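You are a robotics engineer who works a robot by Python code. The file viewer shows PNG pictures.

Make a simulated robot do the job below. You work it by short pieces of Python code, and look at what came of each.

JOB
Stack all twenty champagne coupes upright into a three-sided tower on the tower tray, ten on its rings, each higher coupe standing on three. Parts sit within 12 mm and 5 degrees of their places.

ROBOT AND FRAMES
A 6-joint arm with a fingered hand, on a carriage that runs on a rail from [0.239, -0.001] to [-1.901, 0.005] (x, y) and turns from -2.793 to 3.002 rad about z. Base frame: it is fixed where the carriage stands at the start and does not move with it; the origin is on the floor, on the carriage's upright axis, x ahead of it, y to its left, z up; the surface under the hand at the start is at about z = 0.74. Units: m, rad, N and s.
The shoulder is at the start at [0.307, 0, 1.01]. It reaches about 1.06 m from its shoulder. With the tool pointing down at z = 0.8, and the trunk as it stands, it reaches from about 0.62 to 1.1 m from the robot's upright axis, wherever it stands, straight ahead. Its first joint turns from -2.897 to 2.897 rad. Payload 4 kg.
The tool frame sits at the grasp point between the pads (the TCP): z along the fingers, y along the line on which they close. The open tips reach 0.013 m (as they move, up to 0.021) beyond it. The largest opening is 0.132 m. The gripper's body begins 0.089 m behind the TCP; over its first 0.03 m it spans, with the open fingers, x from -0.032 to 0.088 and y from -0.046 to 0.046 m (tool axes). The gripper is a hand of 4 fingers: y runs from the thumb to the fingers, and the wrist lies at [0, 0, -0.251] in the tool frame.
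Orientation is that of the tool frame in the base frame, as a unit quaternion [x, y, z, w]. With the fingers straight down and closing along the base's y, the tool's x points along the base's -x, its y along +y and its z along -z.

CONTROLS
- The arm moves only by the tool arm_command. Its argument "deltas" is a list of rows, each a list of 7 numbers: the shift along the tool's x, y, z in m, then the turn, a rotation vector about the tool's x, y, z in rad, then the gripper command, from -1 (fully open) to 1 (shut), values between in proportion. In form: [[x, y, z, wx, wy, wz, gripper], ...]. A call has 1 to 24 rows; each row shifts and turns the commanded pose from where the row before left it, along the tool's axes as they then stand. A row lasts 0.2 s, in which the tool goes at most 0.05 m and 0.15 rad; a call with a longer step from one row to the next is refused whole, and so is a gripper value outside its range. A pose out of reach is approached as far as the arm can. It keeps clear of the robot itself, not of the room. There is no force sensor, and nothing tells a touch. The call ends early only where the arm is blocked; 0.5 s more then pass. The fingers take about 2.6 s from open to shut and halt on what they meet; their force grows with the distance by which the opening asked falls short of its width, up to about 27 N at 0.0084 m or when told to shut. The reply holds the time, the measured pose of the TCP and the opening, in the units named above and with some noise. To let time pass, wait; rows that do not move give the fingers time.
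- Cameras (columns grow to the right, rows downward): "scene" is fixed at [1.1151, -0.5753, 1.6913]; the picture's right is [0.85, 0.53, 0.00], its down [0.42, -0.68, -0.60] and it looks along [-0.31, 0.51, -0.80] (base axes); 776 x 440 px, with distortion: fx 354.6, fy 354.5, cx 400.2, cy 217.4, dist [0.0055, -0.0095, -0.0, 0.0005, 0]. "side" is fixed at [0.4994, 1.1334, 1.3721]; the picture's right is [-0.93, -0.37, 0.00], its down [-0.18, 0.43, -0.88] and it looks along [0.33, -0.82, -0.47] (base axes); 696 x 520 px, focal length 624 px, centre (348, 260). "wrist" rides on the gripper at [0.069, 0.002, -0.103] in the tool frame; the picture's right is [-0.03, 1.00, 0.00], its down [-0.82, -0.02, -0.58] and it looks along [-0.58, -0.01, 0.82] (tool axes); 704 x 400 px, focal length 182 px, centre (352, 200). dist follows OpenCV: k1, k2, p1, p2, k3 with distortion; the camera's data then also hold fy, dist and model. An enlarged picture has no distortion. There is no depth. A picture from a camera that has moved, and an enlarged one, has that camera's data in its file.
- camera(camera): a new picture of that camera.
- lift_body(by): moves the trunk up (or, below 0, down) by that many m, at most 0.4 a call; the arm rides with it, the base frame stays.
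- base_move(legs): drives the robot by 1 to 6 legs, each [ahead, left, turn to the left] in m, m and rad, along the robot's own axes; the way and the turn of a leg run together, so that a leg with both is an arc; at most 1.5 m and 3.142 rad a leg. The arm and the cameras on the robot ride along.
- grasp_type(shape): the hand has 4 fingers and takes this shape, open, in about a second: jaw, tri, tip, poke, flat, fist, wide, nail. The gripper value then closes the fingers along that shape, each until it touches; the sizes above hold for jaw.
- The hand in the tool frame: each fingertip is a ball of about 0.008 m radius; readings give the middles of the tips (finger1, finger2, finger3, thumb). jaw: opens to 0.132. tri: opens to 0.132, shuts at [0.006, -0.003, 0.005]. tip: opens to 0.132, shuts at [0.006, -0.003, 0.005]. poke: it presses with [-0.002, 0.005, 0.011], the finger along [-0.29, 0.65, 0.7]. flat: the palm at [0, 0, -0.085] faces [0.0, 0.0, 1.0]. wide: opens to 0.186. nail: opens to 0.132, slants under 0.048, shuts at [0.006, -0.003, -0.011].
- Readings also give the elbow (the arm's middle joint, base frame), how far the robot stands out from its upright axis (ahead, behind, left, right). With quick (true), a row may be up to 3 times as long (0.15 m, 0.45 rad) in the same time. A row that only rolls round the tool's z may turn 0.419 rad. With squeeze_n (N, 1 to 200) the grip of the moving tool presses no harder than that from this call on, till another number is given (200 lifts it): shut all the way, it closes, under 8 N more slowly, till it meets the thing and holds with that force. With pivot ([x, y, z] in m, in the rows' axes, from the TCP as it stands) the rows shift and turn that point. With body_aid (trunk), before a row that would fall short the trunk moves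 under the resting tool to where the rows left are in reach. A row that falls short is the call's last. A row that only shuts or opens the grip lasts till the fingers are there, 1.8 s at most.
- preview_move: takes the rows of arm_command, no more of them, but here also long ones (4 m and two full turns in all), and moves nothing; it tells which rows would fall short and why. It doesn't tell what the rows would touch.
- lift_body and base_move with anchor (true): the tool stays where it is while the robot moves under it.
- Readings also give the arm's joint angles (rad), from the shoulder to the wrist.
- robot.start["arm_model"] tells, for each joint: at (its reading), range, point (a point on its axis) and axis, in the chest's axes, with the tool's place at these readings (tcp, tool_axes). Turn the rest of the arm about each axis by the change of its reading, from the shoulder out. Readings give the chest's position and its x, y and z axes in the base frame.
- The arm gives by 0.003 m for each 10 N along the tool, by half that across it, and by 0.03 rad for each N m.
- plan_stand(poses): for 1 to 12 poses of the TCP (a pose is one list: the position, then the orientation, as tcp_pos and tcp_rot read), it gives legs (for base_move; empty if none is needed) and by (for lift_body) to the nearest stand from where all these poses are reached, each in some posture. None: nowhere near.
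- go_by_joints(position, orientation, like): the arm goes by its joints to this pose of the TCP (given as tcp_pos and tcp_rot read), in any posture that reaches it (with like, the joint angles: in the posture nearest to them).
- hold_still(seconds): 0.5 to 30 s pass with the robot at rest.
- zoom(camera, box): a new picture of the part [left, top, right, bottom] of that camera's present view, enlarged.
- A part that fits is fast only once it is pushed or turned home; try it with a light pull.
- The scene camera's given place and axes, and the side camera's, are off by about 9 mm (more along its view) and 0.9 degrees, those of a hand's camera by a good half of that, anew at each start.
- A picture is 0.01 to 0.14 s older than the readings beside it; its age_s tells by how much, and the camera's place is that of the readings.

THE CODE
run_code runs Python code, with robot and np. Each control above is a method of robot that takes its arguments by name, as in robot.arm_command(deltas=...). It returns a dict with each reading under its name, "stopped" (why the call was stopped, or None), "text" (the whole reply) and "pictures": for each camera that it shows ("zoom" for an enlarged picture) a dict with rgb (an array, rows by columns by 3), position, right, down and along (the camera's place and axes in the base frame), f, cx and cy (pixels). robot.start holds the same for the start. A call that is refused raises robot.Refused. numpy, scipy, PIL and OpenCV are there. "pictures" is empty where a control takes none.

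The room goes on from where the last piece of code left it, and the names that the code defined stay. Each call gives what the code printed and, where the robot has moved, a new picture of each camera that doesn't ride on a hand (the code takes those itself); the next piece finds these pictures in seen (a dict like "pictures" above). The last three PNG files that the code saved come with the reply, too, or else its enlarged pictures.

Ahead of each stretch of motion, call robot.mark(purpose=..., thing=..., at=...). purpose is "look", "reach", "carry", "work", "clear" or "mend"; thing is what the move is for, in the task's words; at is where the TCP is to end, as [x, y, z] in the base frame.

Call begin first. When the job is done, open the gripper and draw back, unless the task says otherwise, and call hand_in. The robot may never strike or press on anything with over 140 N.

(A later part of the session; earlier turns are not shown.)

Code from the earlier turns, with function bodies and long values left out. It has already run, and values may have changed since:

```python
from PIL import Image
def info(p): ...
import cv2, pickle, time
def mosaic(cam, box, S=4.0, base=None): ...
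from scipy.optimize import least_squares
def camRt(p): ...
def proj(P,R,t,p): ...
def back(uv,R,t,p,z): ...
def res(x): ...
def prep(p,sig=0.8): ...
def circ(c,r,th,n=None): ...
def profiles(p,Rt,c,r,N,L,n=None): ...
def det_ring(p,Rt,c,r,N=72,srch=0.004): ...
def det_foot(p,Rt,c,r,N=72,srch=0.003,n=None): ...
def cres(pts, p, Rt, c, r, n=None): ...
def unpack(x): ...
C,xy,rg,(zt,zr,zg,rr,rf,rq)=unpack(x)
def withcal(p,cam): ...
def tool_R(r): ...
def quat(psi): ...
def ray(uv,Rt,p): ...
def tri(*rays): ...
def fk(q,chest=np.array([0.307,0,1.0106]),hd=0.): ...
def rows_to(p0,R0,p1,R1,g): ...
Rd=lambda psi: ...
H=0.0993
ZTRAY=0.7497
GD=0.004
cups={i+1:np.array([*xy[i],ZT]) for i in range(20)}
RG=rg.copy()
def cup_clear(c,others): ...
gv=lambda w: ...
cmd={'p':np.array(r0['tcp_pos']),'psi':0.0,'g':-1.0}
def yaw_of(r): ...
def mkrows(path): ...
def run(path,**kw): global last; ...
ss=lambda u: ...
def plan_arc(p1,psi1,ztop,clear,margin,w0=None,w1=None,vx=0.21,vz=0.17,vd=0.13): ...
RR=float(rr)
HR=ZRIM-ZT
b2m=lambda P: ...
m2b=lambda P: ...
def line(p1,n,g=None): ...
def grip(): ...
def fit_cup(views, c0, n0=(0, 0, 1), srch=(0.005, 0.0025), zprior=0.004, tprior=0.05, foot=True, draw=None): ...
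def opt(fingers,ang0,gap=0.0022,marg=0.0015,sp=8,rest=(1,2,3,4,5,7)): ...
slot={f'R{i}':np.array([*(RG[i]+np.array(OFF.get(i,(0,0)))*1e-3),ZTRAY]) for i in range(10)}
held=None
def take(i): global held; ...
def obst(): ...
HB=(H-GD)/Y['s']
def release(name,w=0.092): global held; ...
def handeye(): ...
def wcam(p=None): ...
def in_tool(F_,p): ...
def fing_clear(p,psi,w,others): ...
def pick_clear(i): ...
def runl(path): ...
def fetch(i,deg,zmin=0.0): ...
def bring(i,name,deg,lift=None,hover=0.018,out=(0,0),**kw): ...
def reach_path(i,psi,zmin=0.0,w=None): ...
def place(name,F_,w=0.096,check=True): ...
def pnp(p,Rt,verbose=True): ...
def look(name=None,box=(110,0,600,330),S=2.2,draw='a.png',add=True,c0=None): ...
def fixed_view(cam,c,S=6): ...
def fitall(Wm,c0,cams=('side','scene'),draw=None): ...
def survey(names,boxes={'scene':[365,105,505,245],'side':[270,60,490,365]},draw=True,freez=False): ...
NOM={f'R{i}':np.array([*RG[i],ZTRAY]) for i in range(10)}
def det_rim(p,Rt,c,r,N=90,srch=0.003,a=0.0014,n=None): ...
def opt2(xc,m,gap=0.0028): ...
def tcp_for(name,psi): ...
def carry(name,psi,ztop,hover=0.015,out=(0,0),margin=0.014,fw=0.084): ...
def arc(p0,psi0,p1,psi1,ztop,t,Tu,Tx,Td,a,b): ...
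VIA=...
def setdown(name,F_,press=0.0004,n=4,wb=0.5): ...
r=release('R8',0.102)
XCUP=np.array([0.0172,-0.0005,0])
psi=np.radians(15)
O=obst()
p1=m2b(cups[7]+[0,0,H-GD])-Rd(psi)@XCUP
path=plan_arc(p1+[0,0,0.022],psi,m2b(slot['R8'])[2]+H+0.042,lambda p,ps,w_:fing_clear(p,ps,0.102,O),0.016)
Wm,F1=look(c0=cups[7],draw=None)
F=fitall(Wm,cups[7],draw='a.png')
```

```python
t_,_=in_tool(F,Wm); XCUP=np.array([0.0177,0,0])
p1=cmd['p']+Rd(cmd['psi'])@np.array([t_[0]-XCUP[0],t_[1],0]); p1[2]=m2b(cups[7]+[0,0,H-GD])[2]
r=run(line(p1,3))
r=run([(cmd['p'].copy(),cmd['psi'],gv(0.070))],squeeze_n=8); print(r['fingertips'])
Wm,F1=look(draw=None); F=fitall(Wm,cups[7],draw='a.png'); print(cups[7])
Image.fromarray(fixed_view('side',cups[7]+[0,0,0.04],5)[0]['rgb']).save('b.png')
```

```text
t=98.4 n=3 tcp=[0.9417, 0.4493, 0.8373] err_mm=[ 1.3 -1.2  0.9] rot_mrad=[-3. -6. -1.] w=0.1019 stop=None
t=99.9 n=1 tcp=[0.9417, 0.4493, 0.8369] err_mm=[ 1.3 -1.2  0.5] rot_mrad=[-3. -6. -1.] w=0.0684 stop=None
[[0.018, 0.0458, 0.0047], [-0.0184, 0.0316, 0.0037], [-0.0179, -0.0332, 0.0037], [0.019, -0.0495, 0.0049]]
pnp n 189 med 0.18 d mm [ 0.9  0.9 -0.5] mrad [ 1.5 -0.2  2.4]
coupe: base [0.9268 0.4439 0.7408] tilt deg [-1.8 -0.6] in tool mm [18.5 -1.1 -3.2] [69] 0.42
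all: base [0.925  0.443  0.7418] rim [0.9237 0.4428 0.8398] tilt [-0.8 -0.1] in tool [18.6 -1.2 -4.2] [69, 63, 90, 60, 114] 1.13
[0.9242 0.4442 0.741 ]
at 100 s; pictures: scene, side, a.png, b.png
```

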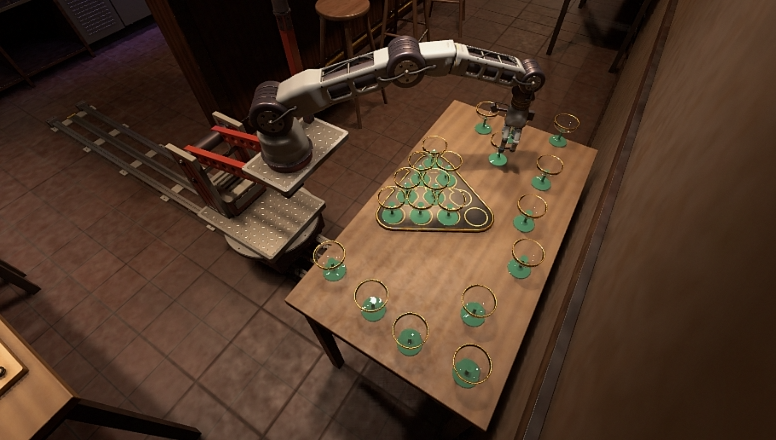

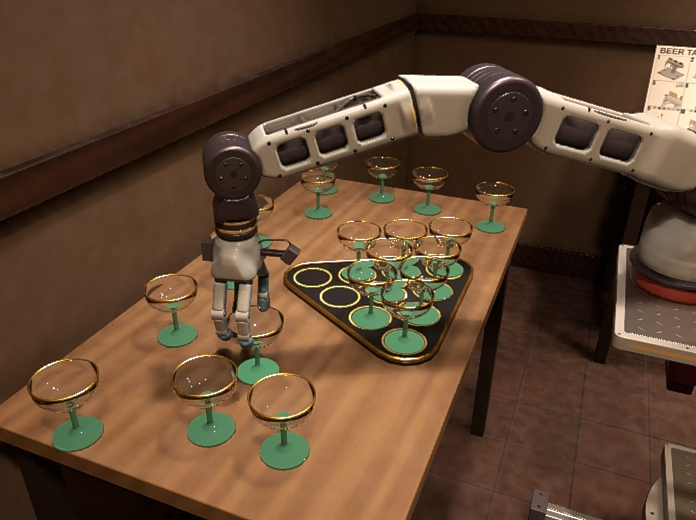

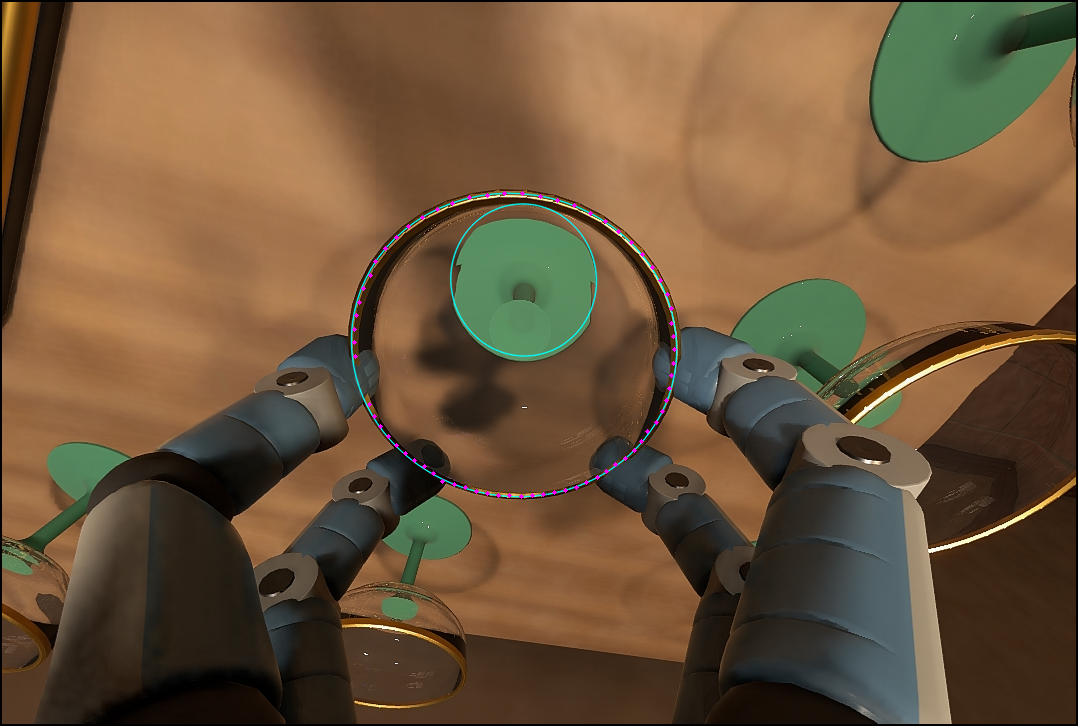

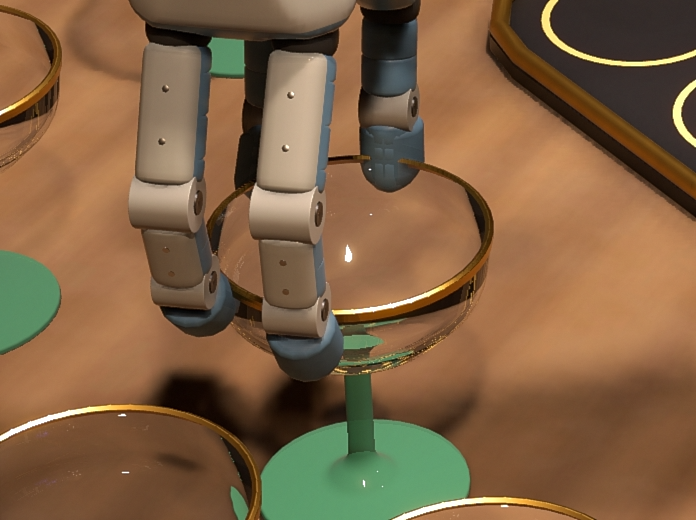

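```python
take(7); XCUP=np.array([0.0184,-0.0012,0]); psi=np.radians(28)
VIA=(1.0,0.265)
try: path=carry('R5',psi,cmd['p'][2]+0.04,0.02,(0.005,0.003),fw=0.092)
finally: VIA=None
print(robot.preview_move(deltas=mkrows(path))['text'][:60])
robot.mark(purpose='carry',thing='champagne coupe',at=[float(v) for v in tcp_for('R5',psi)])
r=run(path); print(r['fingertips'])
Wm,F1=look('R5'); F=fitall(Wm,b2m(cmd['p']+Rd(cmd['psi'])@XCUP-[0,0,HB])); print((slot['R5']-F['base'])*1e3,(slot['R5']-F['rim'])*1e3)
for k in ('R2','R4','R8'):
    G=fit_cup([(Wm,Wm['_Rt'])],cups[k],srch=(0.003,0.002),zprior=1e-4,tprior=1e-3,foot=False); print(k,np.round((G['rim']-cups[k]-[0,0,HR])*1e3,1),G['cnt'])
for w in (0.092,0.096,0.099):
    print(w,[round(1e3*fing_clear(tcp_for('R5',psi),psi,w,{k:m2b(cups[k])})[0],1) for k in ('R2','R4','R8')])
print([round(np.linalg.norm(slot['R5']-cups[k])*1e3-88,1) for k in ('R2','R4','R8')])
```

```text
carry rows 13 clear [24, 32, 55, 99, 99, 66, 51, 38, 28, 20, 16, 14, 13]
every row is in reach
fingertips at the last pose, as now be
t=103.0 n=13 tcp=[0.914, 0.2073, 0.8654] err_mm=[ 0.7 -1.7  0.4] rot_mrad=[ 2. -1.  0.] w=0.0709 stop=None
[[0.0181, 0.0473, 0.0046], [-0.0179, 0.0345, 0.0058], [-0.0177, -0.0364, 0.0047], [0.019, -0.0495, 0.0049]]
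pnp n 273 med 0.14 d mm [0.3 0.8 0.2] mrad [ 3.4 -4.2  4.7]
coupe: base [0.8998 0.1975 0.7702] tilt deg [-0.6  1. ] in tool mm [17.6 -0.3 -3.4] [71] 0.42
to slot: rim [ -5.4  -4.5 -20.5] base [ -6.5  -2.8 -20.5]
all: base [0.899  0.1986 0.7701] rim [0.8984 0.1989 0.8681] tilt [-0.4  0.2] in tool [18.  -0.4 -3.3] [71, 68, 104, 68, 86] 2.18
[ -5.7267  -3.9218 -20.376 ] [  -5.0608   -4.2231 -118.422 ]
R2 [-0.3 -0.4  0. ] [39]
R4 [0.1 0.4 0. ] [17]
R8 [-0.   0.2  0. ] [37]
0.092 [np.float64(4.3), np.float64(55.7), np.float64(5.0)]
0.096 [np.float64(3.5), np.float64(56.7), np.float64(4.1)]
0.099 [np.float64(3.0), np.float64(57.4), np.float64(3.3)]
[np.float64(8.6), np.float64(8.4), np.float64(11.2)]
at 103 s; pictures: scene, side, a.png
```

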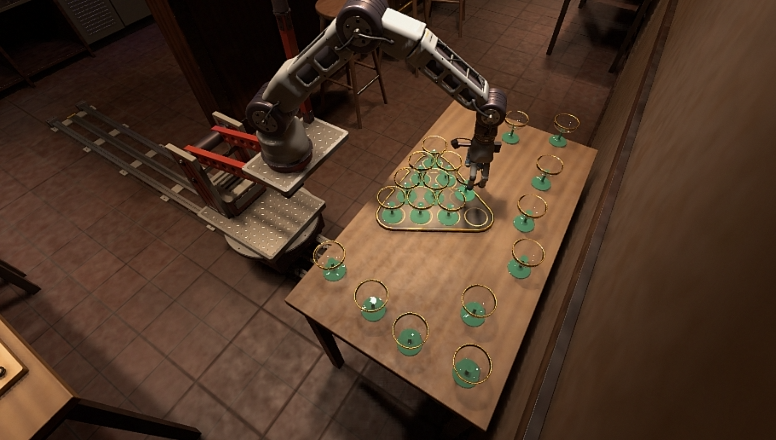

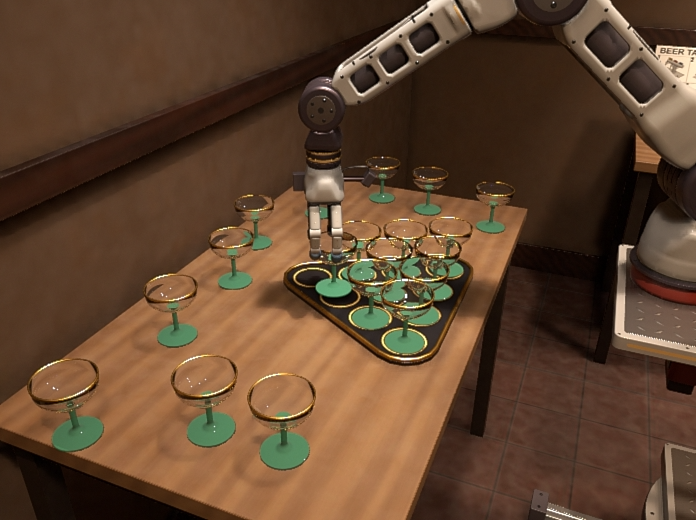

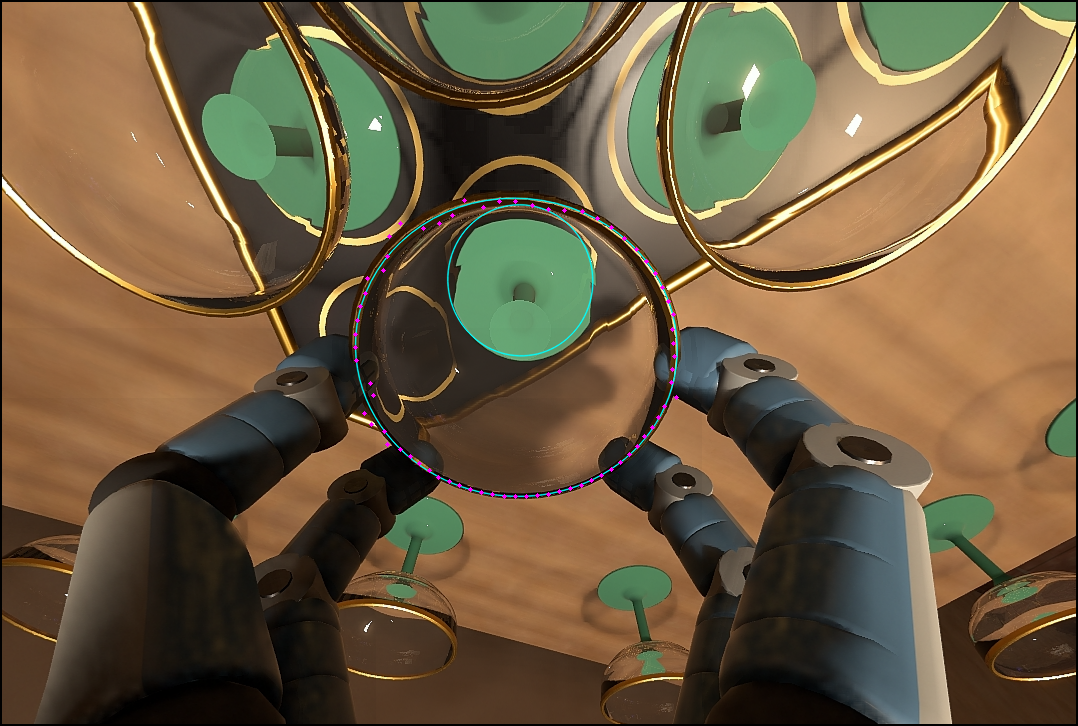

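```python
setdown('R5',F,n=5); r=release('R5',0.096); print(r['fingertips'])
Wm,F1=look('R5'); F=fitall(Wm,slot['R5']); print((slot['R5']-F['base'])*1e3)
cups['R5'][:2]=(F['base']+F['rim'])[:2]/2
for k in ('R2','R4','R8'):
    G=fit_cup([(Wm,Wm['_Rt'])],cups[k],srch=(0.003,0.002),zprior=1e-4,tprior=1e-3,foot=False); print(k,np.round((G['rim']-cups[k]-[0,0,HR])*1e3,1),G['cnt'])
print(pick_clear(17))
```

```text
t=104.5 n=5 tcp=[0.9076, 0.2042, 0.8442] err_mm=[-0.3 -0.7 -0.4] rot_mrad=[ 2. -1.  2.] w=0.0693 stop=None
t=106.1 n=1 tcp=[0.9076, 0.2042, 0.8443] err_mm=[-0.3 -0.7 -0.3] rot_mrad=[ 2. -1.  2.] w=0.0959 stop=None
[[0.0172, 0.0569, 0.0053], [-0.0179, 0.0553, 0.0053], [-0.0181, -0.0547, 0.0048], [0.0191, -0.0568, 0.0057]]
pnp n 257 med 0.18 d mm [0.2 0.7 1.1] mrad [ 2.4 -1.2 -0.9]
coupe: base [0.8955 0.1939 0.7493] tilt deg [-1.4  0.5] in tool mm [17.8 -0.7 -1.8] [72] 0.47
to slot: rim [ 0.1 -0.1  0.4] base [-2.2  0.8  0.4]
all: base [0.8943 0.1939 0.7495] rim [0.8932 0.1951 0.8475] tilt [-0.7  0.7] in tool [17.7 -0.4 -2. ] [72, 72, 114, 69, 81] 1.89
[-0.974   0.8146  0.2451]
R2 [-0.3 -0.4  0. ] [35]
R4 [-1.6  1.2  0. ] [18]
R8 [-0.1  0.1 -0. ] [33]
{-150: 34, -135: 23, -120: 19, -105: 22, -90: 19, -75: 20, -60: 28, -45: 40, -30: 56, -15: 99, 0: 64}
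at 106 s; pictures: scene, side, a.png
```

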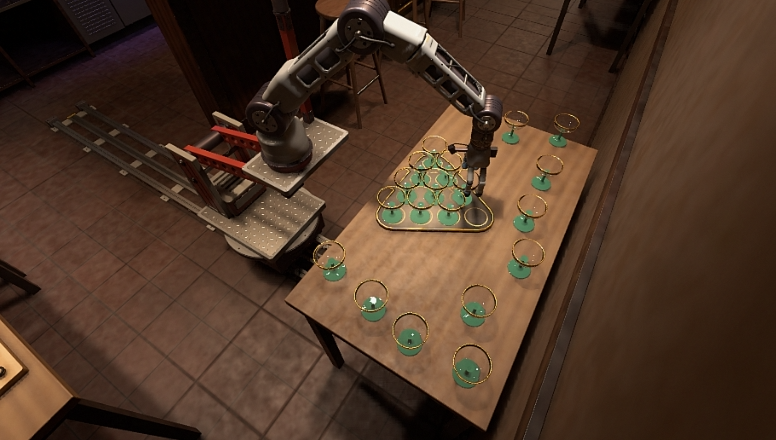

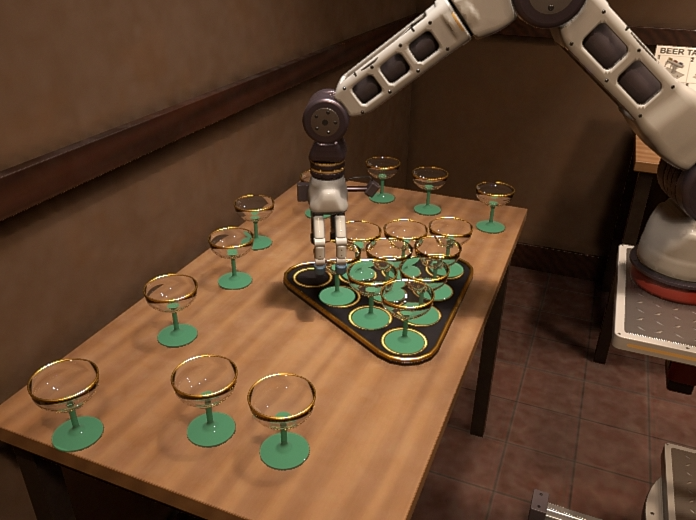

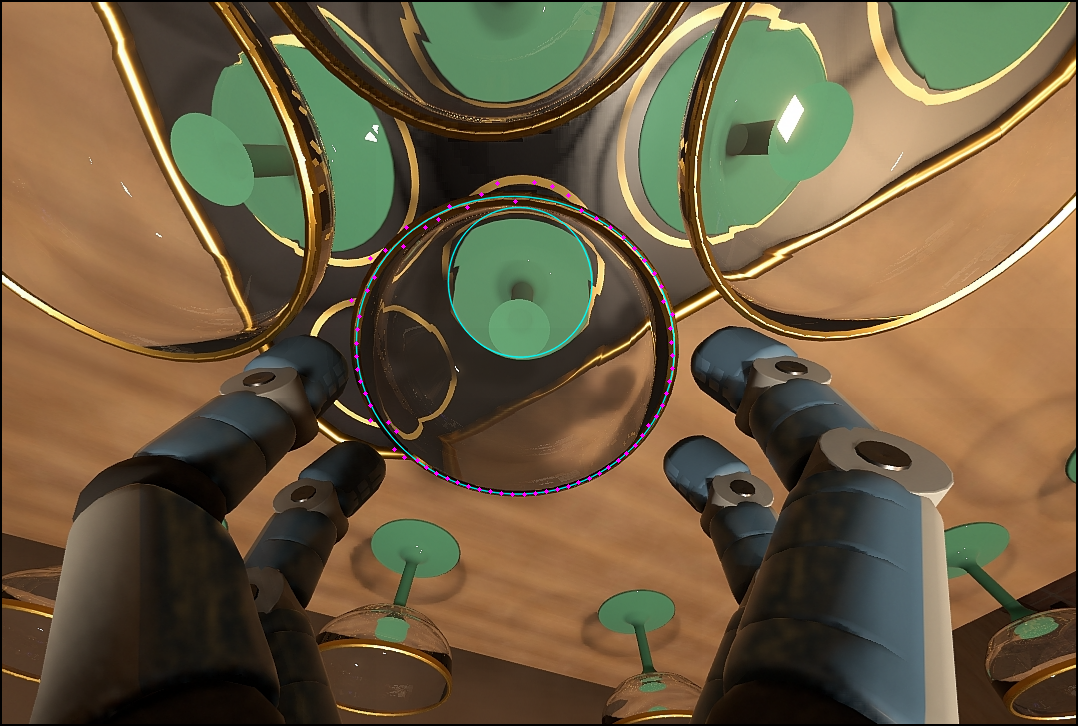

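```python
XCUP=np.zeros(3); slot['R9'][:2]=RG[9]+np.array([4.2,-1.7])*1e-3
def reach_path(i,psi,zmin=0.0,w=None):
    O=obst(); p1=m2b(cups[i]+[0,0,H-GD]); w0=0.066*(1-cmd['g']); w=w0 if w is None else w
    a,b=cmd['p'][:2],p1[:2]
    def seg(o):
        u=np.clip((o[:2]-a)@(b-a)/((b-a)@(b-a)),0,1); return np.linalg.norm(a+u*(b-a)-o[:2])
    ztop=max(zmin,max(o[2]+H for o in O.values() if seg(o)<0.13)+0.042)
    path=plan_arc(p1,psi,ztop,lambda p,ps,w_:fing_clear(p,ps,w_,O),0.016,w0,w,vd=0.12)
    # one step of the opening, once the fingers are above the rims
    path=[(p,ps,cmd['g'] if k<2 else gv(w)) for k,(p,ps,g) in enumerate(path)]
    print('reach rows',len(path),'clear',[int(1e3*min(0.099,fing_clear(p,ps,0.066*(1-g),O)[0])) for p,ps,g in path])
    return path
def fetch(i,deg,zmin=0.0,w=0.102):
    path=reach_path(i,np.radians(deg),zmin,w)
    robot.mark(purpose='reach',thing='champagne coupe',at=[float(v) for v in path[-1][0]])
    return runl(path)
r=fetch(17,-10)
Wm,F=look(draw=None); handeye()
VIA=(1.06,0.09)
try: r=bring(17,'R9',-3,lift=0.05,out=(0.005,0))
finally: VIA=None
Wm,F=look('R9'); F2=fitall(Wm,F['base'])
```

```text
reach rows 23 clear [3, 18, 28, 28, 28, 28, 28, 28, 28, 28, 30, 45, 72, 49, 37, 37, 37, 37, 38, 31, 17, 9, 9]
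t=111.1 n=23 tcp=[0.8542, -0.2944, 0.8352] err_mm=[ 2.2 -0.  -0.9] rot_mrad=[-2.  4.  4.] w=0.1003 stop=None
pnp n 173 med 0.21 d mm [ 1.2 -1.7 -1. ] mrad [ 1.1  2.6 -0.1]
coupe: base [ 0.8535 -0.2939  0.7413] tilt deg [-0.3  0.1] in tool mm [ 1.8  1.1 -4.2] [72, 25] 0.31
cam [  67.3    5.3 -102.6] Y [ 1.  -1.6  0.  -0.9 -0.1  1.8 -1.7] rms mm [0.64 0.76 0.59] last [-0.5  0.5  1.3]
t=113.1 n=1 tcp=[0.8544, -0.2944, 0.8354] err_mm=[ 2.4 -0.  -0.7] rot_mrad=[-4.  4.  4.] w=0.0727 stop=None
[[0.0182, 0.0431, 0.0058], [-0.0183, 0.0397, 0.005], [-0.0175, -0.044, 0.005], [0.0189, -0.0465, 0.0049]]
carry rows 22 clear [46, 50, 54, 51, 55, 59, 99, 99, 99, 56, 48, 39, 34, 33, 31, 30, 27, 24, 19, 14, 11, 10]
t=117.8 n=22 tcp=[0.976, 0.1444, 0.8615] err_mm=[ 0.6 -1.7 -1.7] rot_mrad=[-2.  4.  0.] w=0.0725 stop=None
pnp n 243 med 0.2 d mm [-0.2 -0.5  0.1] mrad [ 1.  -1.2  2. ]
coupe: base [0.9733 0.1429 0.7697] tilt deg [0.3 0.2] in tool mm [ 2.  -1.1 -4.5] [69, 31] 0.46
to slot: rim [ -2.7   1.5 -20. ] base [ -2.1   1.8 -20. ]
all: base [0.9741 0.1429 0.7688] rim [0.9738 0.1429 0.8668] tilt [-0.2 -0. ] in tool [ 2.1 -1.5 -3.6] [69, 31, 66, 92, 54, 92] 1.69
at 118 s; pictures: scene, side, a.png
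```

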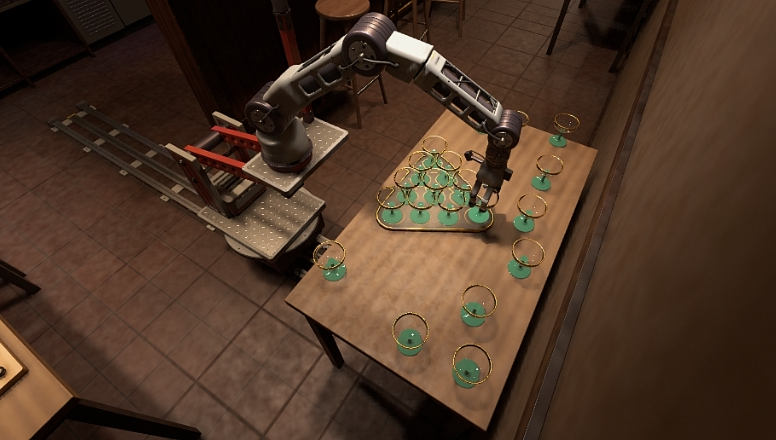

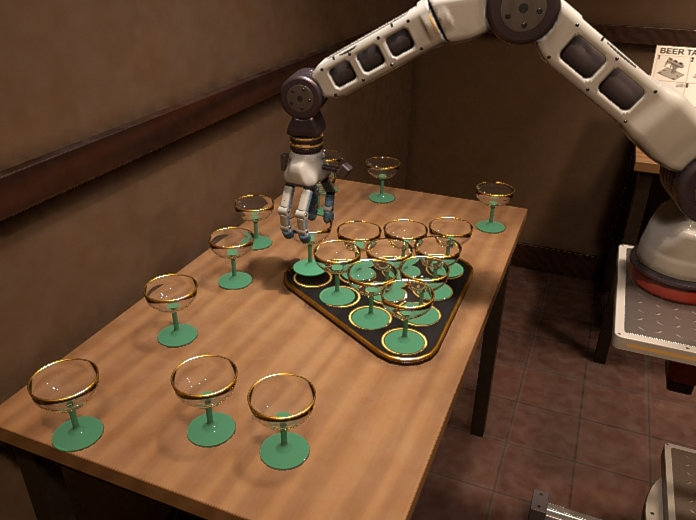

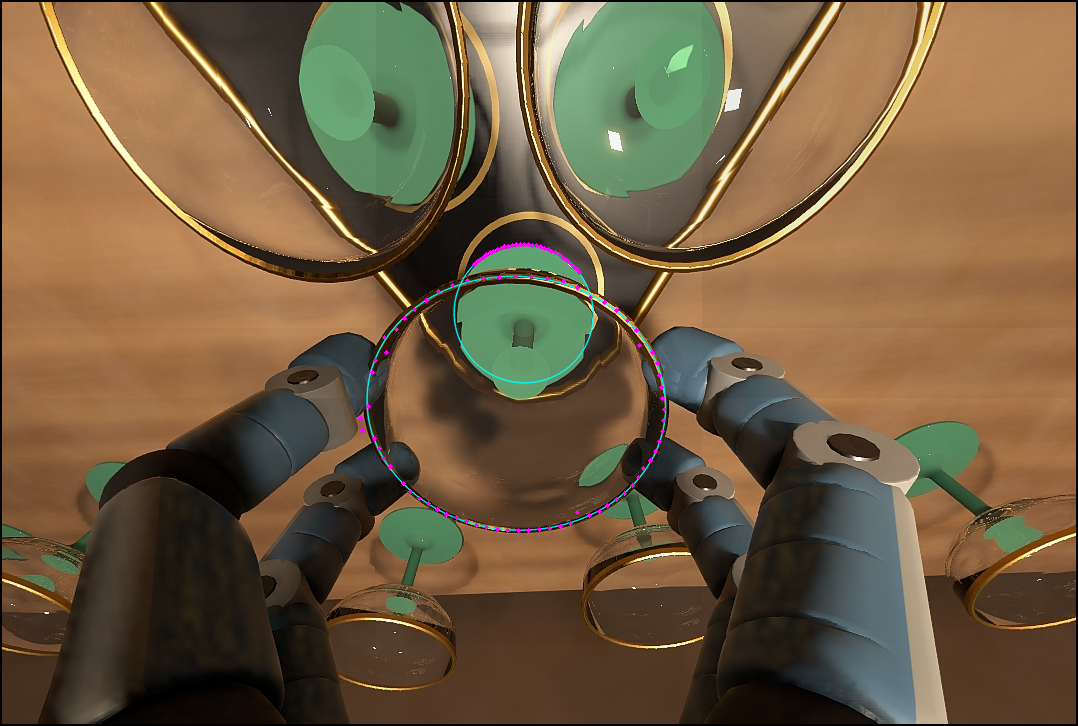

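```python
place('R9',F2)
r=fetch(15,-3)
Wm,F=look(draw=None); handeye()
def survey(names,boxes={'scene':[365,105,505,245],'side':[270,60,490,365]},draw=True,freez=False):
    V=[(mosaic('scene',boxes['scene'],6),C['scene']),(mosaic('side',boxes['side'],4),C['side'])]
    for p,_ in V: prep(p)
    out={}
    for k in names:
        c0=cups[k]+[0,0,HR]; v=np.r_[c0,0,0]
        full=(lambda u:u) if freez else (lambda u:np.r_[u,c0[2]+0.0003,0,0])
        for sr in (0.003,0.0018):
            n=np.array([v[3],v[4],1]); ob=[(p,Rt,det_rim(p,Rt,v[:3],RR,N=100,srch=sr,a=0.0012,n=n)) for p,Rt in V]
            ob=[o for o in ob if len(o[2])>5]
            def f(u):
                v=full(u); return np.concatenate([cres(pts,p,Rt,v[:3],RR,[v[3],v[4],1]) for p,Rt,pts in ob])
            s=least_squares(f,v if freez else v[:2],loss='cauchy',f_scale=0.8,x_scale=([1e-3]*3+[1e-2]*2) if freez else 1e-3); v=full(s.x)
        out[k]=v[:3]-[0,0,HR]
        nom=NOM[k] if k in NOM else cups[k]
        print(k,'from nominal mm',np.round((out[k]-nom)*1e3,1),'from believed',np.round((out[k]-cups[k])*1e3,1),'tilt',np.round(np.degrees(v[3:]),1),[len(o[2]) for o in ob],round(float(np.median(np.abs(s.fun))),2))
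    if draw:
        for (p,Rt),fn in zip(V,['a.png','b.png']):
            im=p['rgb'].copy()
            if draw>1:
                for k in names: cv2.polylines(im,[(proj(circ(out[k]+[0,0,HR],RR,np.linspace(0,6.283,90)),*Rt,p)*16-8).astype(np.int32)],True,(0,255,255),1,cv2.LINE_AA,4)
            Image.fromarray(im).save(fn)
    return out
S=survey([f'R{i}' for i in range(10)],boxes={'scene':[365,115,505,245],'side':[270,200,490,365]},draw=1,freez=True)
```

```text
t=119.1 n=4 tcp=[0.9738, 0.1459, 0.8443] err_mm=[ 1.  -2.   0.2] rot_mrad=[-2.  4.  0.] w=0.0725 stop=None
t=120.6 n=1 tcp=[0.9739, 0.1457, 0.8441] err_mm=[ 1.1 -2.2  0. ] rot_mrad=[-2.  4.  0.] w=0.0961 stop=None
pnp n 260 med 0.19 d mm [ 0.2 -0.4  0.6] mrad [-1.1 -0.9  2.3]
coupe: base [0.9713 0.1444 0.7499] tilt deg [0.3 0.3] in tool mm [ 2.  -1.2 -3.1] [72, 31] 0.33
to slot: rim [-0.5 -0.2 -0.2] base [-0.1  0.3 -0.2]
reach rows 22 clear [4, 20, 31, 28, 28, 28, 28, 28, 28, 28, 29, 36, 42, 39, 37, 37, 37, 38, 32, 18, 9, 9]
t=125.4 n=22 tcp=[0.6836, -0.2523, 0.8351] err_mm=[-0.8  0.7 -0.8] rot_mrad=[-2.  4.  0.] w=0.1011 stop=None
pnp n 213 med 0.14 d mm [-1.7  0.9 -0.2] mrad [-2.4  0.4  3.4]
coupe: base [ 0.6864 -0.2542  0.7417] tilt deg [-0.4  0.1] in tool mm [-0.7 -0.8 -3.5] [72, 34] 0.24
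cam [  67.3    5.3 -102.6] Y [ 1.  -1.6  0.  -0.8 -0.2  1.4 -1.7] rms mm [0.67 0.74 0.58] last [ 1.5 -0.8  0.2]
R0 from nominal mm [-1.3  2.9 -0.2] from believed [ 0.4  0.3 -0.2] tilt [-0.1  0.1] [100, 100] 0.42
R1 from nominal mm [-3.1  1.3 -0.1] from believed [-0.6  0.  -0.1] tilt [-0.2  0.1] [100, 100] 0.51
R2 from nominal mm [-2.3  3.9 -0.1] from believed [-0.7  0.4 -0.1] tilt [-0.2  0.1] [100, 100] 0.44
R3 from nominal mm [-3.1  0.8  0.1] from believed [-0.5  0.   0.1] tilt [-0.1  0.1] [100, 100] 0.46
R4 from nominal mm [-0.8  0.1  0. ] from believed [-0.8  0.1  0. ] tilt [-0.2 -0. ] [100, 100] 0.27
R5 from nominal mm [4.7 2.6 0. ] from believed [-0.5 -0.1  0. ] tilt [0.1 0.2] [100, 100] 0.45
R6 from nominal mm [-3.4 -4.  -0.2] from believed [-0.2  0.4 -0.2] tilt [0.4 0.3] [100, 100] 0.93
R7 from nominal mm [-3.4 -2.  -0.7] from believed [-0.9  0.6 -0.7] tilt [-0.9  0.8] [100, 100] 0.66
R8 from nominal mm [-0.3 -4.4 -0.8] from believed [-0.8  1.  -0.8] tilt [-1.1  0.9] [100, 100] 0.62
R9 from nominal mm [ 4.2 -0.6 -0.8] from believed [-0.2  1.2 -0.8] tilt [-1.   0.9] [100, 100] 0.48
at 125 s; pictures: scene, side, a.png, b.png
```

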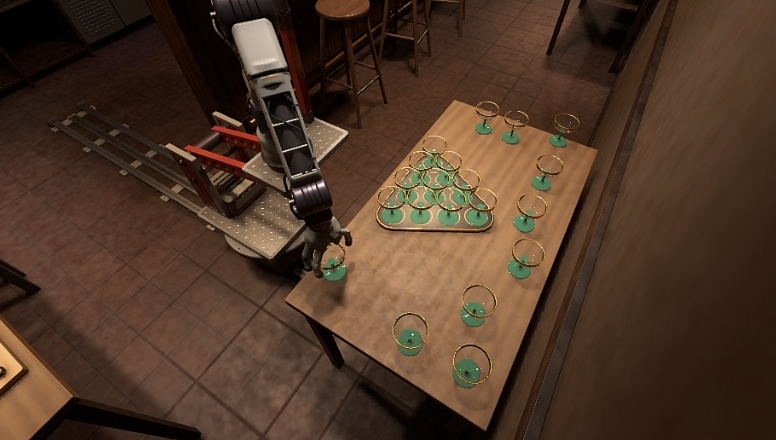

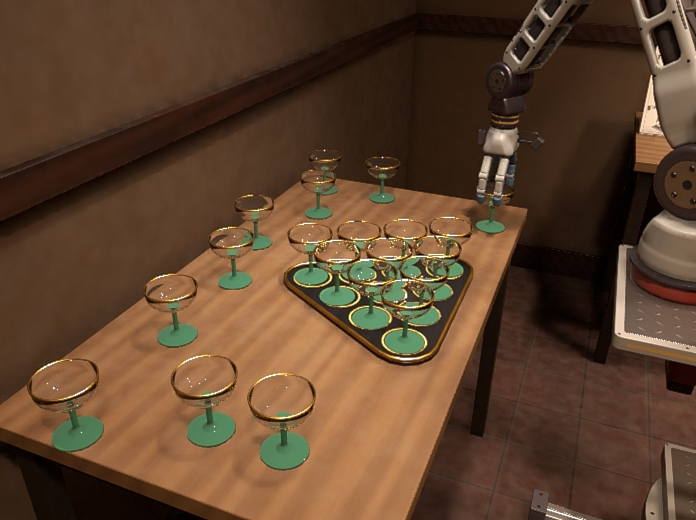

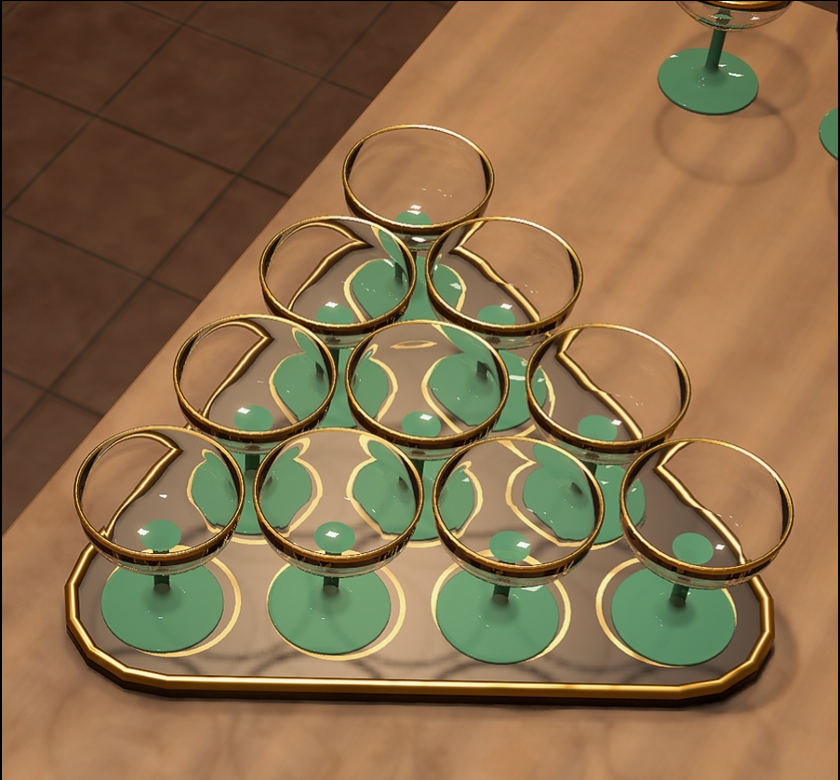

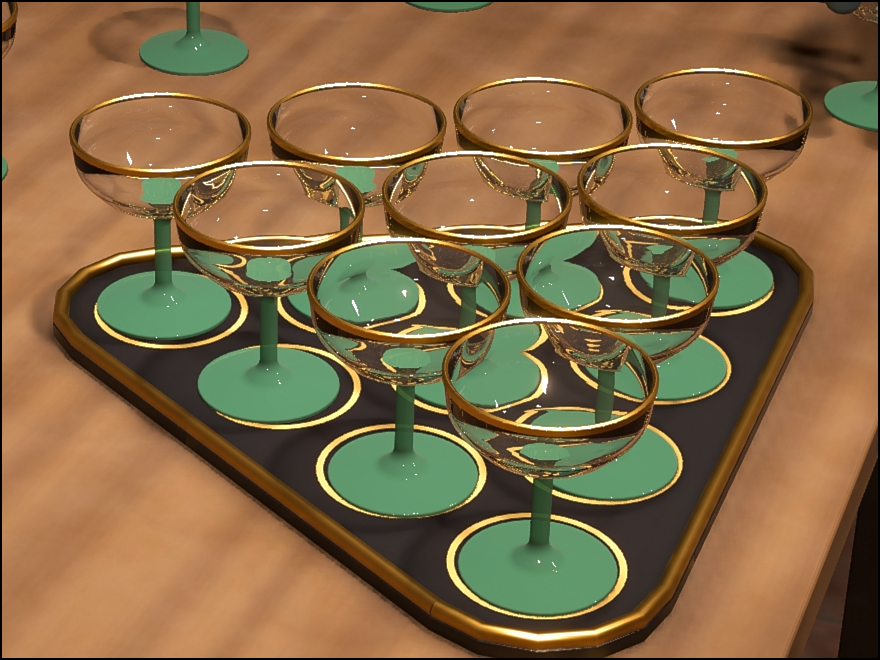

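```python
for k in S: cups[k][:2]=(cups[k][:2]+S[k][:2])/2
SUP={'A':('R0','R1','R2'),'B':('R1','R3','R4'),'C':('R2','R4','R5'),'D':('R3','R6','R7'),'E':('R4','R7','R8'),'F':('R5','R8','R9'),
     'G':('A','B','C'),'I':('B','D','E'),'J':('C','E','F'),'T':('G','I','J')}
for k,s_ in SUP.items():
    NOM[k]=np.mean([NOM[j] for j in s_],0)+[0,0,H]
    slot[k]=NOM[k].copy(); slot[k][:2]=RG[4]+(NOM[k][:2]-RG[4])*1.022+[-0.0005,0]
    act=np.mean([cups[j] if j in cups else slot[j] for j in s_],0)
    print(k,slot[k],'from nominal',np.round((slot[k]-NOM[k])[:2]*1e3,1),'from its three',np.round((slot[k]-act)[:2]*1e3,1))
def carry(name,psi,ztop,hover=0.015,out=(0,0),margin=0.014,fw=0.084):
    O=obst()
    def clear(p,ps,w): return min(cup_clear(p+Rd(ps)@XCUP-[0,0,HB],O),fing_clear(p,ps,fw,O),key=lambda a:a[0])
    p1=tcp_for(name,psi)+[out[0],out[1],hover]
    path=plan_arc(p1,psi,ztop,clear,margin)
    print('carry rows',len(path),'clear',[int(1e3*min(0.099,clear(p,ps,0)[0])) for p,ps,g in path])
    for k in range(0,len(path),24): pass
    if len(path)<=24:
        tx=robot.preview_move(deltas=mkrows(path))['text']
        if not tx.startswith('every row'): raise RuntimeError(tx)
    return path
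def bring(i,name,deg,lift=None,hover=0.018,out=(0,0),**kw):
    if held is None:
        r=grip(); print(r['fingertips']); assert 0.066<r['width']<0.085
        take(i)
    ztop=cmd['p'][2]+lift if lift else None
    if ztop is None:
        O=obst(); a,b=cmd['p'][:2],m2b(slot[name])[:2]
        def seg(o):
            u=np.clip((o[:2]-a)@(b-a)/((b-a)@(b-a)),0,1); return np.linalg.norm(a+u*(b-a)-o[:2])
        ztop=max([o[2]+H for o in O.values() if seg(o)<0.105]+[m2b(slot[name])[2]+0.008])+0.026+HB
    path=carry(name,np.radians(deg),ztop,hover,out,**kw)
    robot.mark(purpose='carry',thing='champagne coupe',at=[float(v) for v in tcp_for(name,np.radians(deg))])
    return runl(path)
r=bring(15,'D',-3,hover=0.016)
Wm,F=look('D'); F2=fitall(Wm,F['base']); print((slot['D']-F2['base'])*1e3)
```

```text
A [0.7559 0.2393 0.849 ] from nominal [-1.6  2. ] from its three [ 0.4 -0.6]
B [0.7557 0.1465 0.849 ] from nominal [-1.7  0. ] from its three [ 0.4 -0.7]
C [0.8362 0.1929 0.849 ] from nominal [0.1 1. ] from its three [-0.8 -1.1]
D [0.7555 0.0538 0.849 ] from nominal [-1.7 -2. ] from its three [ 1.4 -0.1]
E [0.836  0.1001 0.849 ] from nominal [ 0.1 -1. ] from its three [1.1 1.4]
F [0.9164 0.1464 0.849 ] from nominal [ 1.8 -0. ] from its three [-1.3  1.2]
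G [0.7826 0.1929 0.9483] from nominal [-1.1  1. ] from its three [-0.  0.]
I [0.7824 0.1002 0.9483] from nominal [-1.1 -1. ] from its three [ 0. -0.]
J [0.8629 0.1465 0.9483] from nominal [ 0.7 -0. ] from its three [0. 0.]
T [0.8093 0.1465 1.0476] from nominal [-0.5  0. ] from its three [-0.  0.]
t=127.3 n=1 tcp=[0.6837, -0.2523, 0.8352] err_mm=[-0.7  0.7 -0.7] rot_mrad=[-2.  4.  0.] w=0.0744 stop=None
[[0.0182, 0.043, 0.0049], [-0.0185, 0.0455, 0.0048], [-0.018, -0.0453, 0.0052], [0.0177, -0.0458, 0.0053]]
carry rows 16 clear [99, 99, 99, 99, 99, 99, 72, 41, 34, 34, 34, 34, 31, 24, 18, 16]
t=130.9 n=16 tcp=[0.7539, 0.0539, 0.9619] err_mm=[-0.4 -1.5  1.3] rot_mrad=[-2.  4.  0.] w=0.072 stop=None
pnp n 519 med 0.14 d mm [-0.4  0.1  0.9] mrad [-1.4 -1.2  2.5]
coupe: base [0.7558 0.0525 0.8674] tilt deg [0.3 0.2] in tool mm [-1.3 -1.  -4. ] [71, 12] 0.58
to slot: rim [ -0.9   1.  -18.4] base [ -0.3   1.4 -18.4]
all: base [0.7558 0.0521 0.867 ] rim [0.7566 0.0532 0.965 ] tilt [0.4 0.6] in tool [-1.4 -0.6 -3.6] [70, 12, 61, 115, 57, 54] 1.36
[ -0.2947   1.7085 -18.0094]
at 131 s; pictures: scene, side, a.png
```

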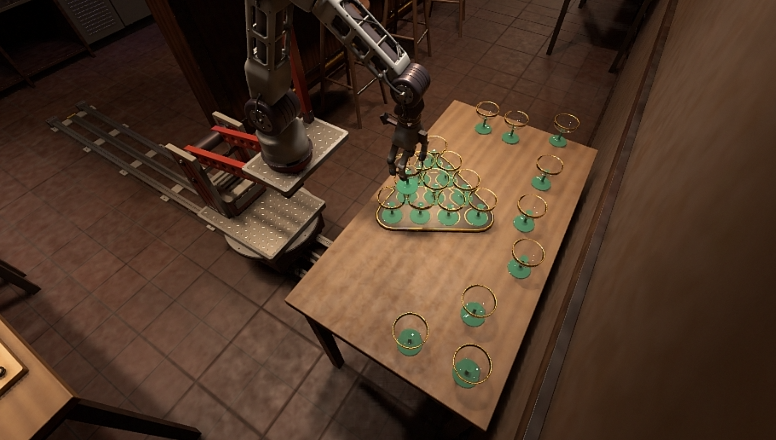

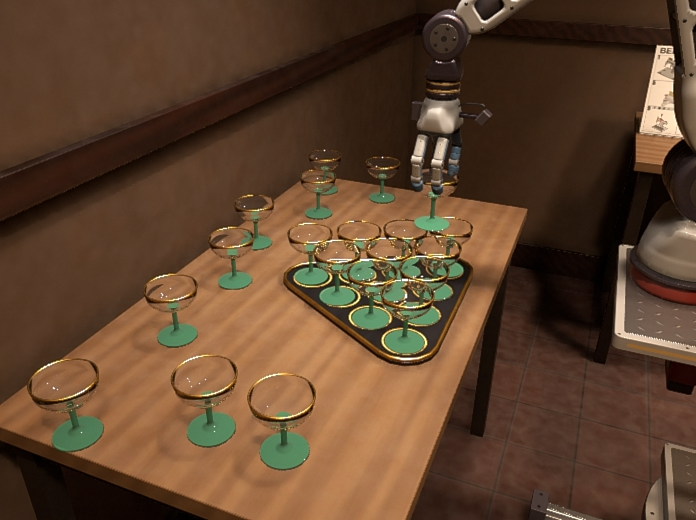

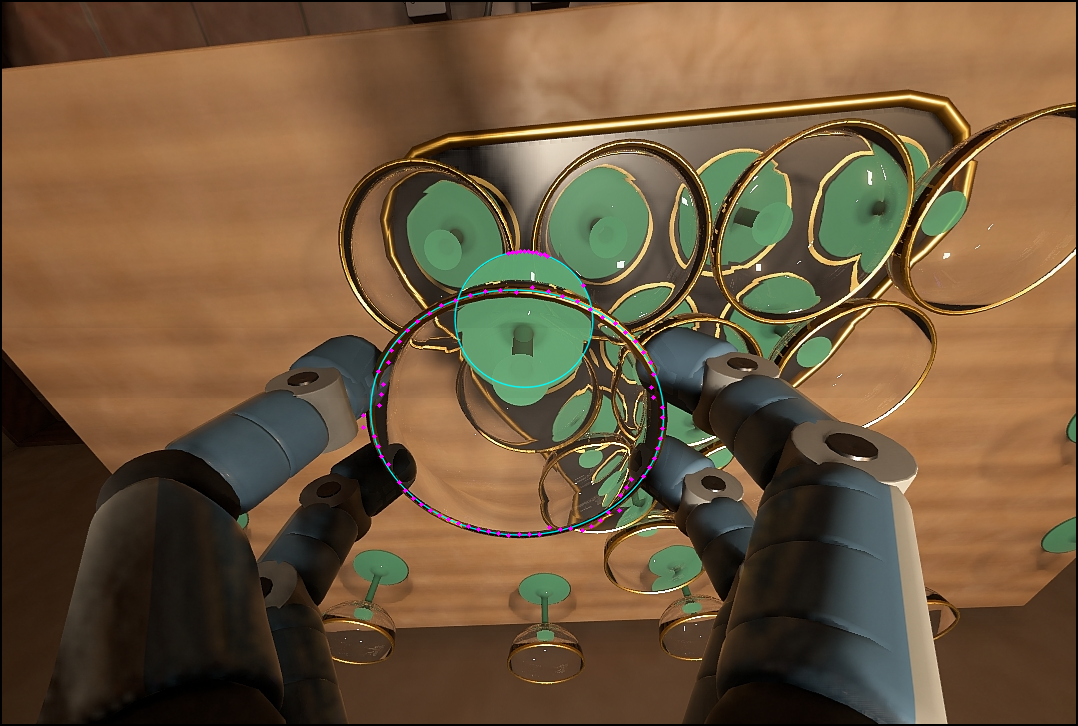

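```python
setdown('D',F2,press=0.0,n=5)
Wm,F=look('D',draw=None); Fa=fitall(Wm,slot['D']); Wa=Wm
za=fixed_view('side',slot['D']-[0,0,0.02],6)[0]['rgb']
release('D',0.096)
Wm,F=look('D',draw=None); Fb=fitall(Wm,slot['D'])
zb=fixed_view('side',slot['D']-[0,0,0.02],6)[0]['rgb']
Image.fromarray(np.hstack([za,zb])).save('a.png')
cups['D'][:2]=(Fb['base']+Fb['rim'])[:2]/2
```

```text
t=132.1 n=5 tcp=[0.7538, 0.0548, 0.944] err_mm=[ 0.2 -1.8  1. ] rot_mrad=[-2.  4.  0.] w=0.072 stop=None
pnp n 508 med 0.15 d mm [-0.  -0.2  1.8] mrad [-0.8 -1.3  2. ]
coupe: base [0.7554 0.053  0.8505] tilt deg [0.5 0.4] in tool mm [-1.4 -1.  -3.9] [70, 11] 0.69
to slot: rim [-0.7  0.2 -1.5] base [ 0.1  0.8 -1.5]
all: base [0.7554 0.0528 0.8501] rim [0.7563 0.054  0.9481] tilt [0.5 0.7] in tool [-1.5 -0.6 -3.4] [69, 11, 61, 114, 58, 56] 1.62
t=133.7 n=1 tcp=[0.7539, 0.0547, 0.9439] err_mm=[ 0.3 -1.9  0.9] rot_mrad=[-2.  4.  0.] w=0.094 stop=None
pnp n 568 med 0.16 d mm [0.2 0.1 1.5] mrad [-0.9 -1.8  1.5]
coupe: base [0.755  0.0524 0.8479] tilt deg [0.1 0.4] in tool mm [-0.2 -1.7 -1.5] [72, 11] 0.61
to slot: rim [0.3 0.7 1.1] base [0.5 1.4 1.1]
all: base [0.7552 0.0519 0.8467] rim [0.7555 0.0534 0.9447] tilt [0.2 0.9] in tool [-0.5 -1.5 -0.3] [72, 12, 63, 110, 62, 50] 1.72
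at 134 s; pictures: scene, side, a.png
```

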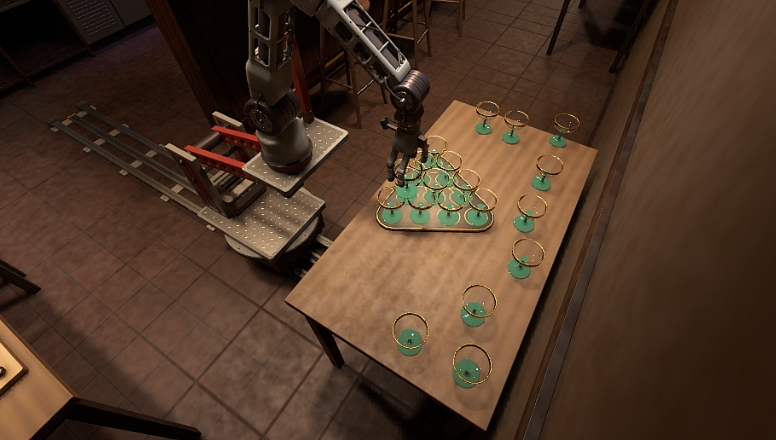

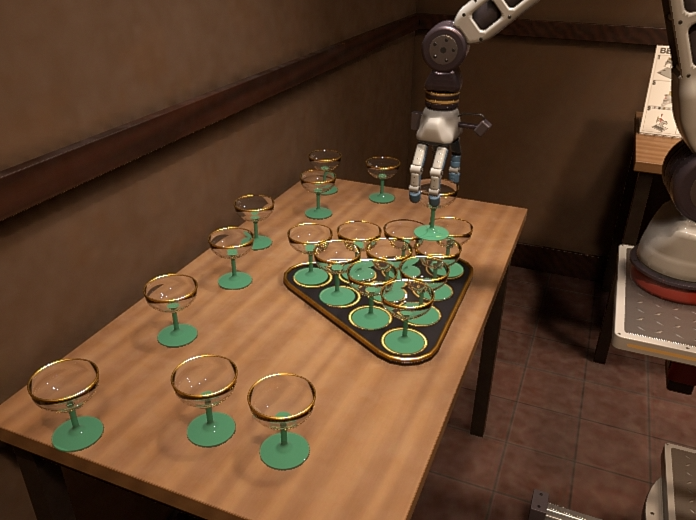

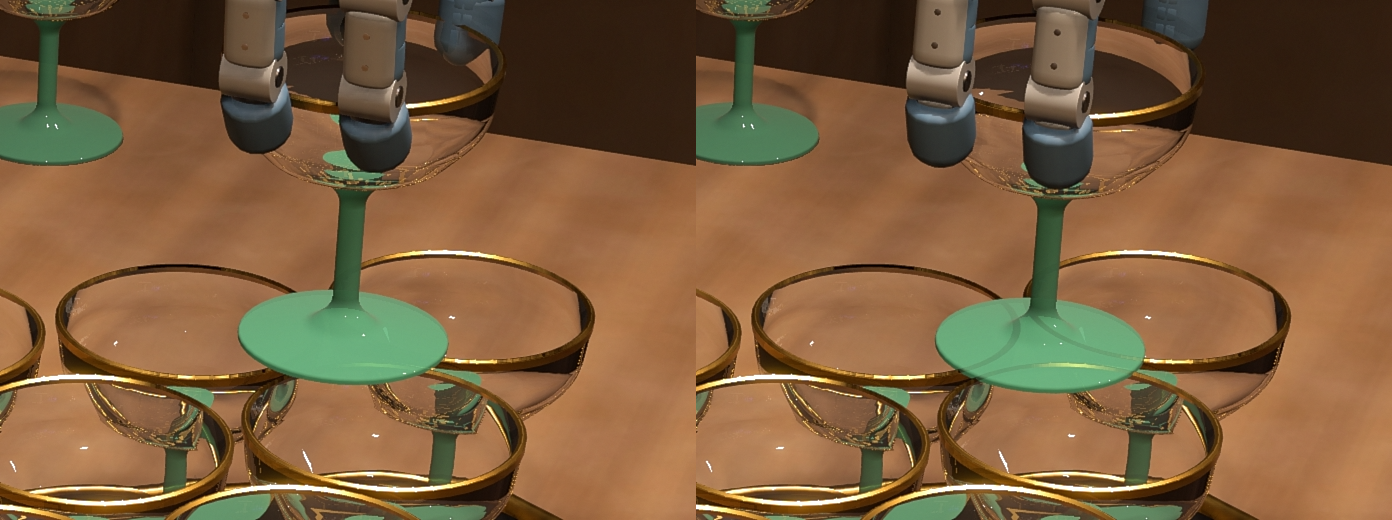

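```python
HL=0.0974
for k in 'ABCDEF': slot[k][2]=NOM[k][2]=ZTRAY+HL
for k in 'GIJ': slot[k][2]=NOM[k][2]=ZTRAY+2*HL
slot['T'][2]=NOM['T'][2]=ZTRAY+3*HL; cups['D'][2]=slot['D'][2]
robot.mark(purpose='clear',thing='champagne coupe',at=[float(v) for v in cmd['p']+[0,0,0.045]])
ra=run(line(cmd['p']+[0,0,0.045],4))
robot.mark(purpose='reach',thing='champagne coupe',at=[float(v) for v in m2b(cups[12]+[0,0,H-GD])])
rb=robot.base_move(legs=[[0.175,0,0]]); print(ra['text']); print(rb['text'])
```

```text
t=134.9 n=4 tcp=[0.7539, 0.055, 0.9893] err_mm=[ 0.3 -1.6  1.3] rot_mrad=[-2.  4.  0.] w=0.0942 stop=None
time_s: 134.9
tcp_pos: [0.7539, 0.055, 0.9893]
tcp_rot: [0.026, 1.0, -0.001, -0.002]
width: 0.0942
shape: tip
fingertips: [[0.0187, 0.0561, 0.0049], [-0.0182, 0.0562, 0.0044], [-0.0189, -0.0558, 0.0058], [0.0181, -0.0562, 0.005]]
joint angles: [-0.126, 0.183, 0.0, 1.986, -0.002, 0.972, -1.391]
elbow: [0.4227, 0.0143, 1.42]
joints allow a turn about the tool's z of: [4.363, -1.571]
trunk travel left (down, up): [-0.325, 0.303]
robot x, y, heading: [-0.0002, 0.0053, 0.005]
stands out: [0.805, 2.132, 0.248, 0.237]
chest position: [0.307, 0.0006, 1.0113]
chest axes: [[1.0, 0.0, 0.0], [0.0, 1.0, 0.0], [0.0, 0.0, 1.0]]
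time_s: 136.5
tcp_pos: [0.9223, 0.0566, 0.9892]
tcp_rot: [0.026, 1.0, -0.001, -0.002]
width: 0.0942
shape: tip
fingertips: [[0.0187, 0.0561, 0.0049], [-0.0182, 0.0562, 0.0044], [-0.0189, -0.0558, 0.0058], [0.0181, -0.0562, 0.005]]
joint angles: [-0.126, 0.185, 0.0, 1.986, -0.002, 0.974, -1.391]
elbow: [0.5932, 0.0127, 1.4199]
trunk travel left (down, up): [-0.325, 0.303]
robot x, y, heading: [0.1701, 0.0025, 0.008]
stands out: [0.806, 2.301, 0.248, 0.238]
chest position: [0.4752, 0.0004, 1.0102]
chest axes: [[1.0, 0.0001, 0.0], [-0.0001, 1.0, 0.0], [0.0, 0.0, 1.0]]
at 137 s; pictures: scene, side
```

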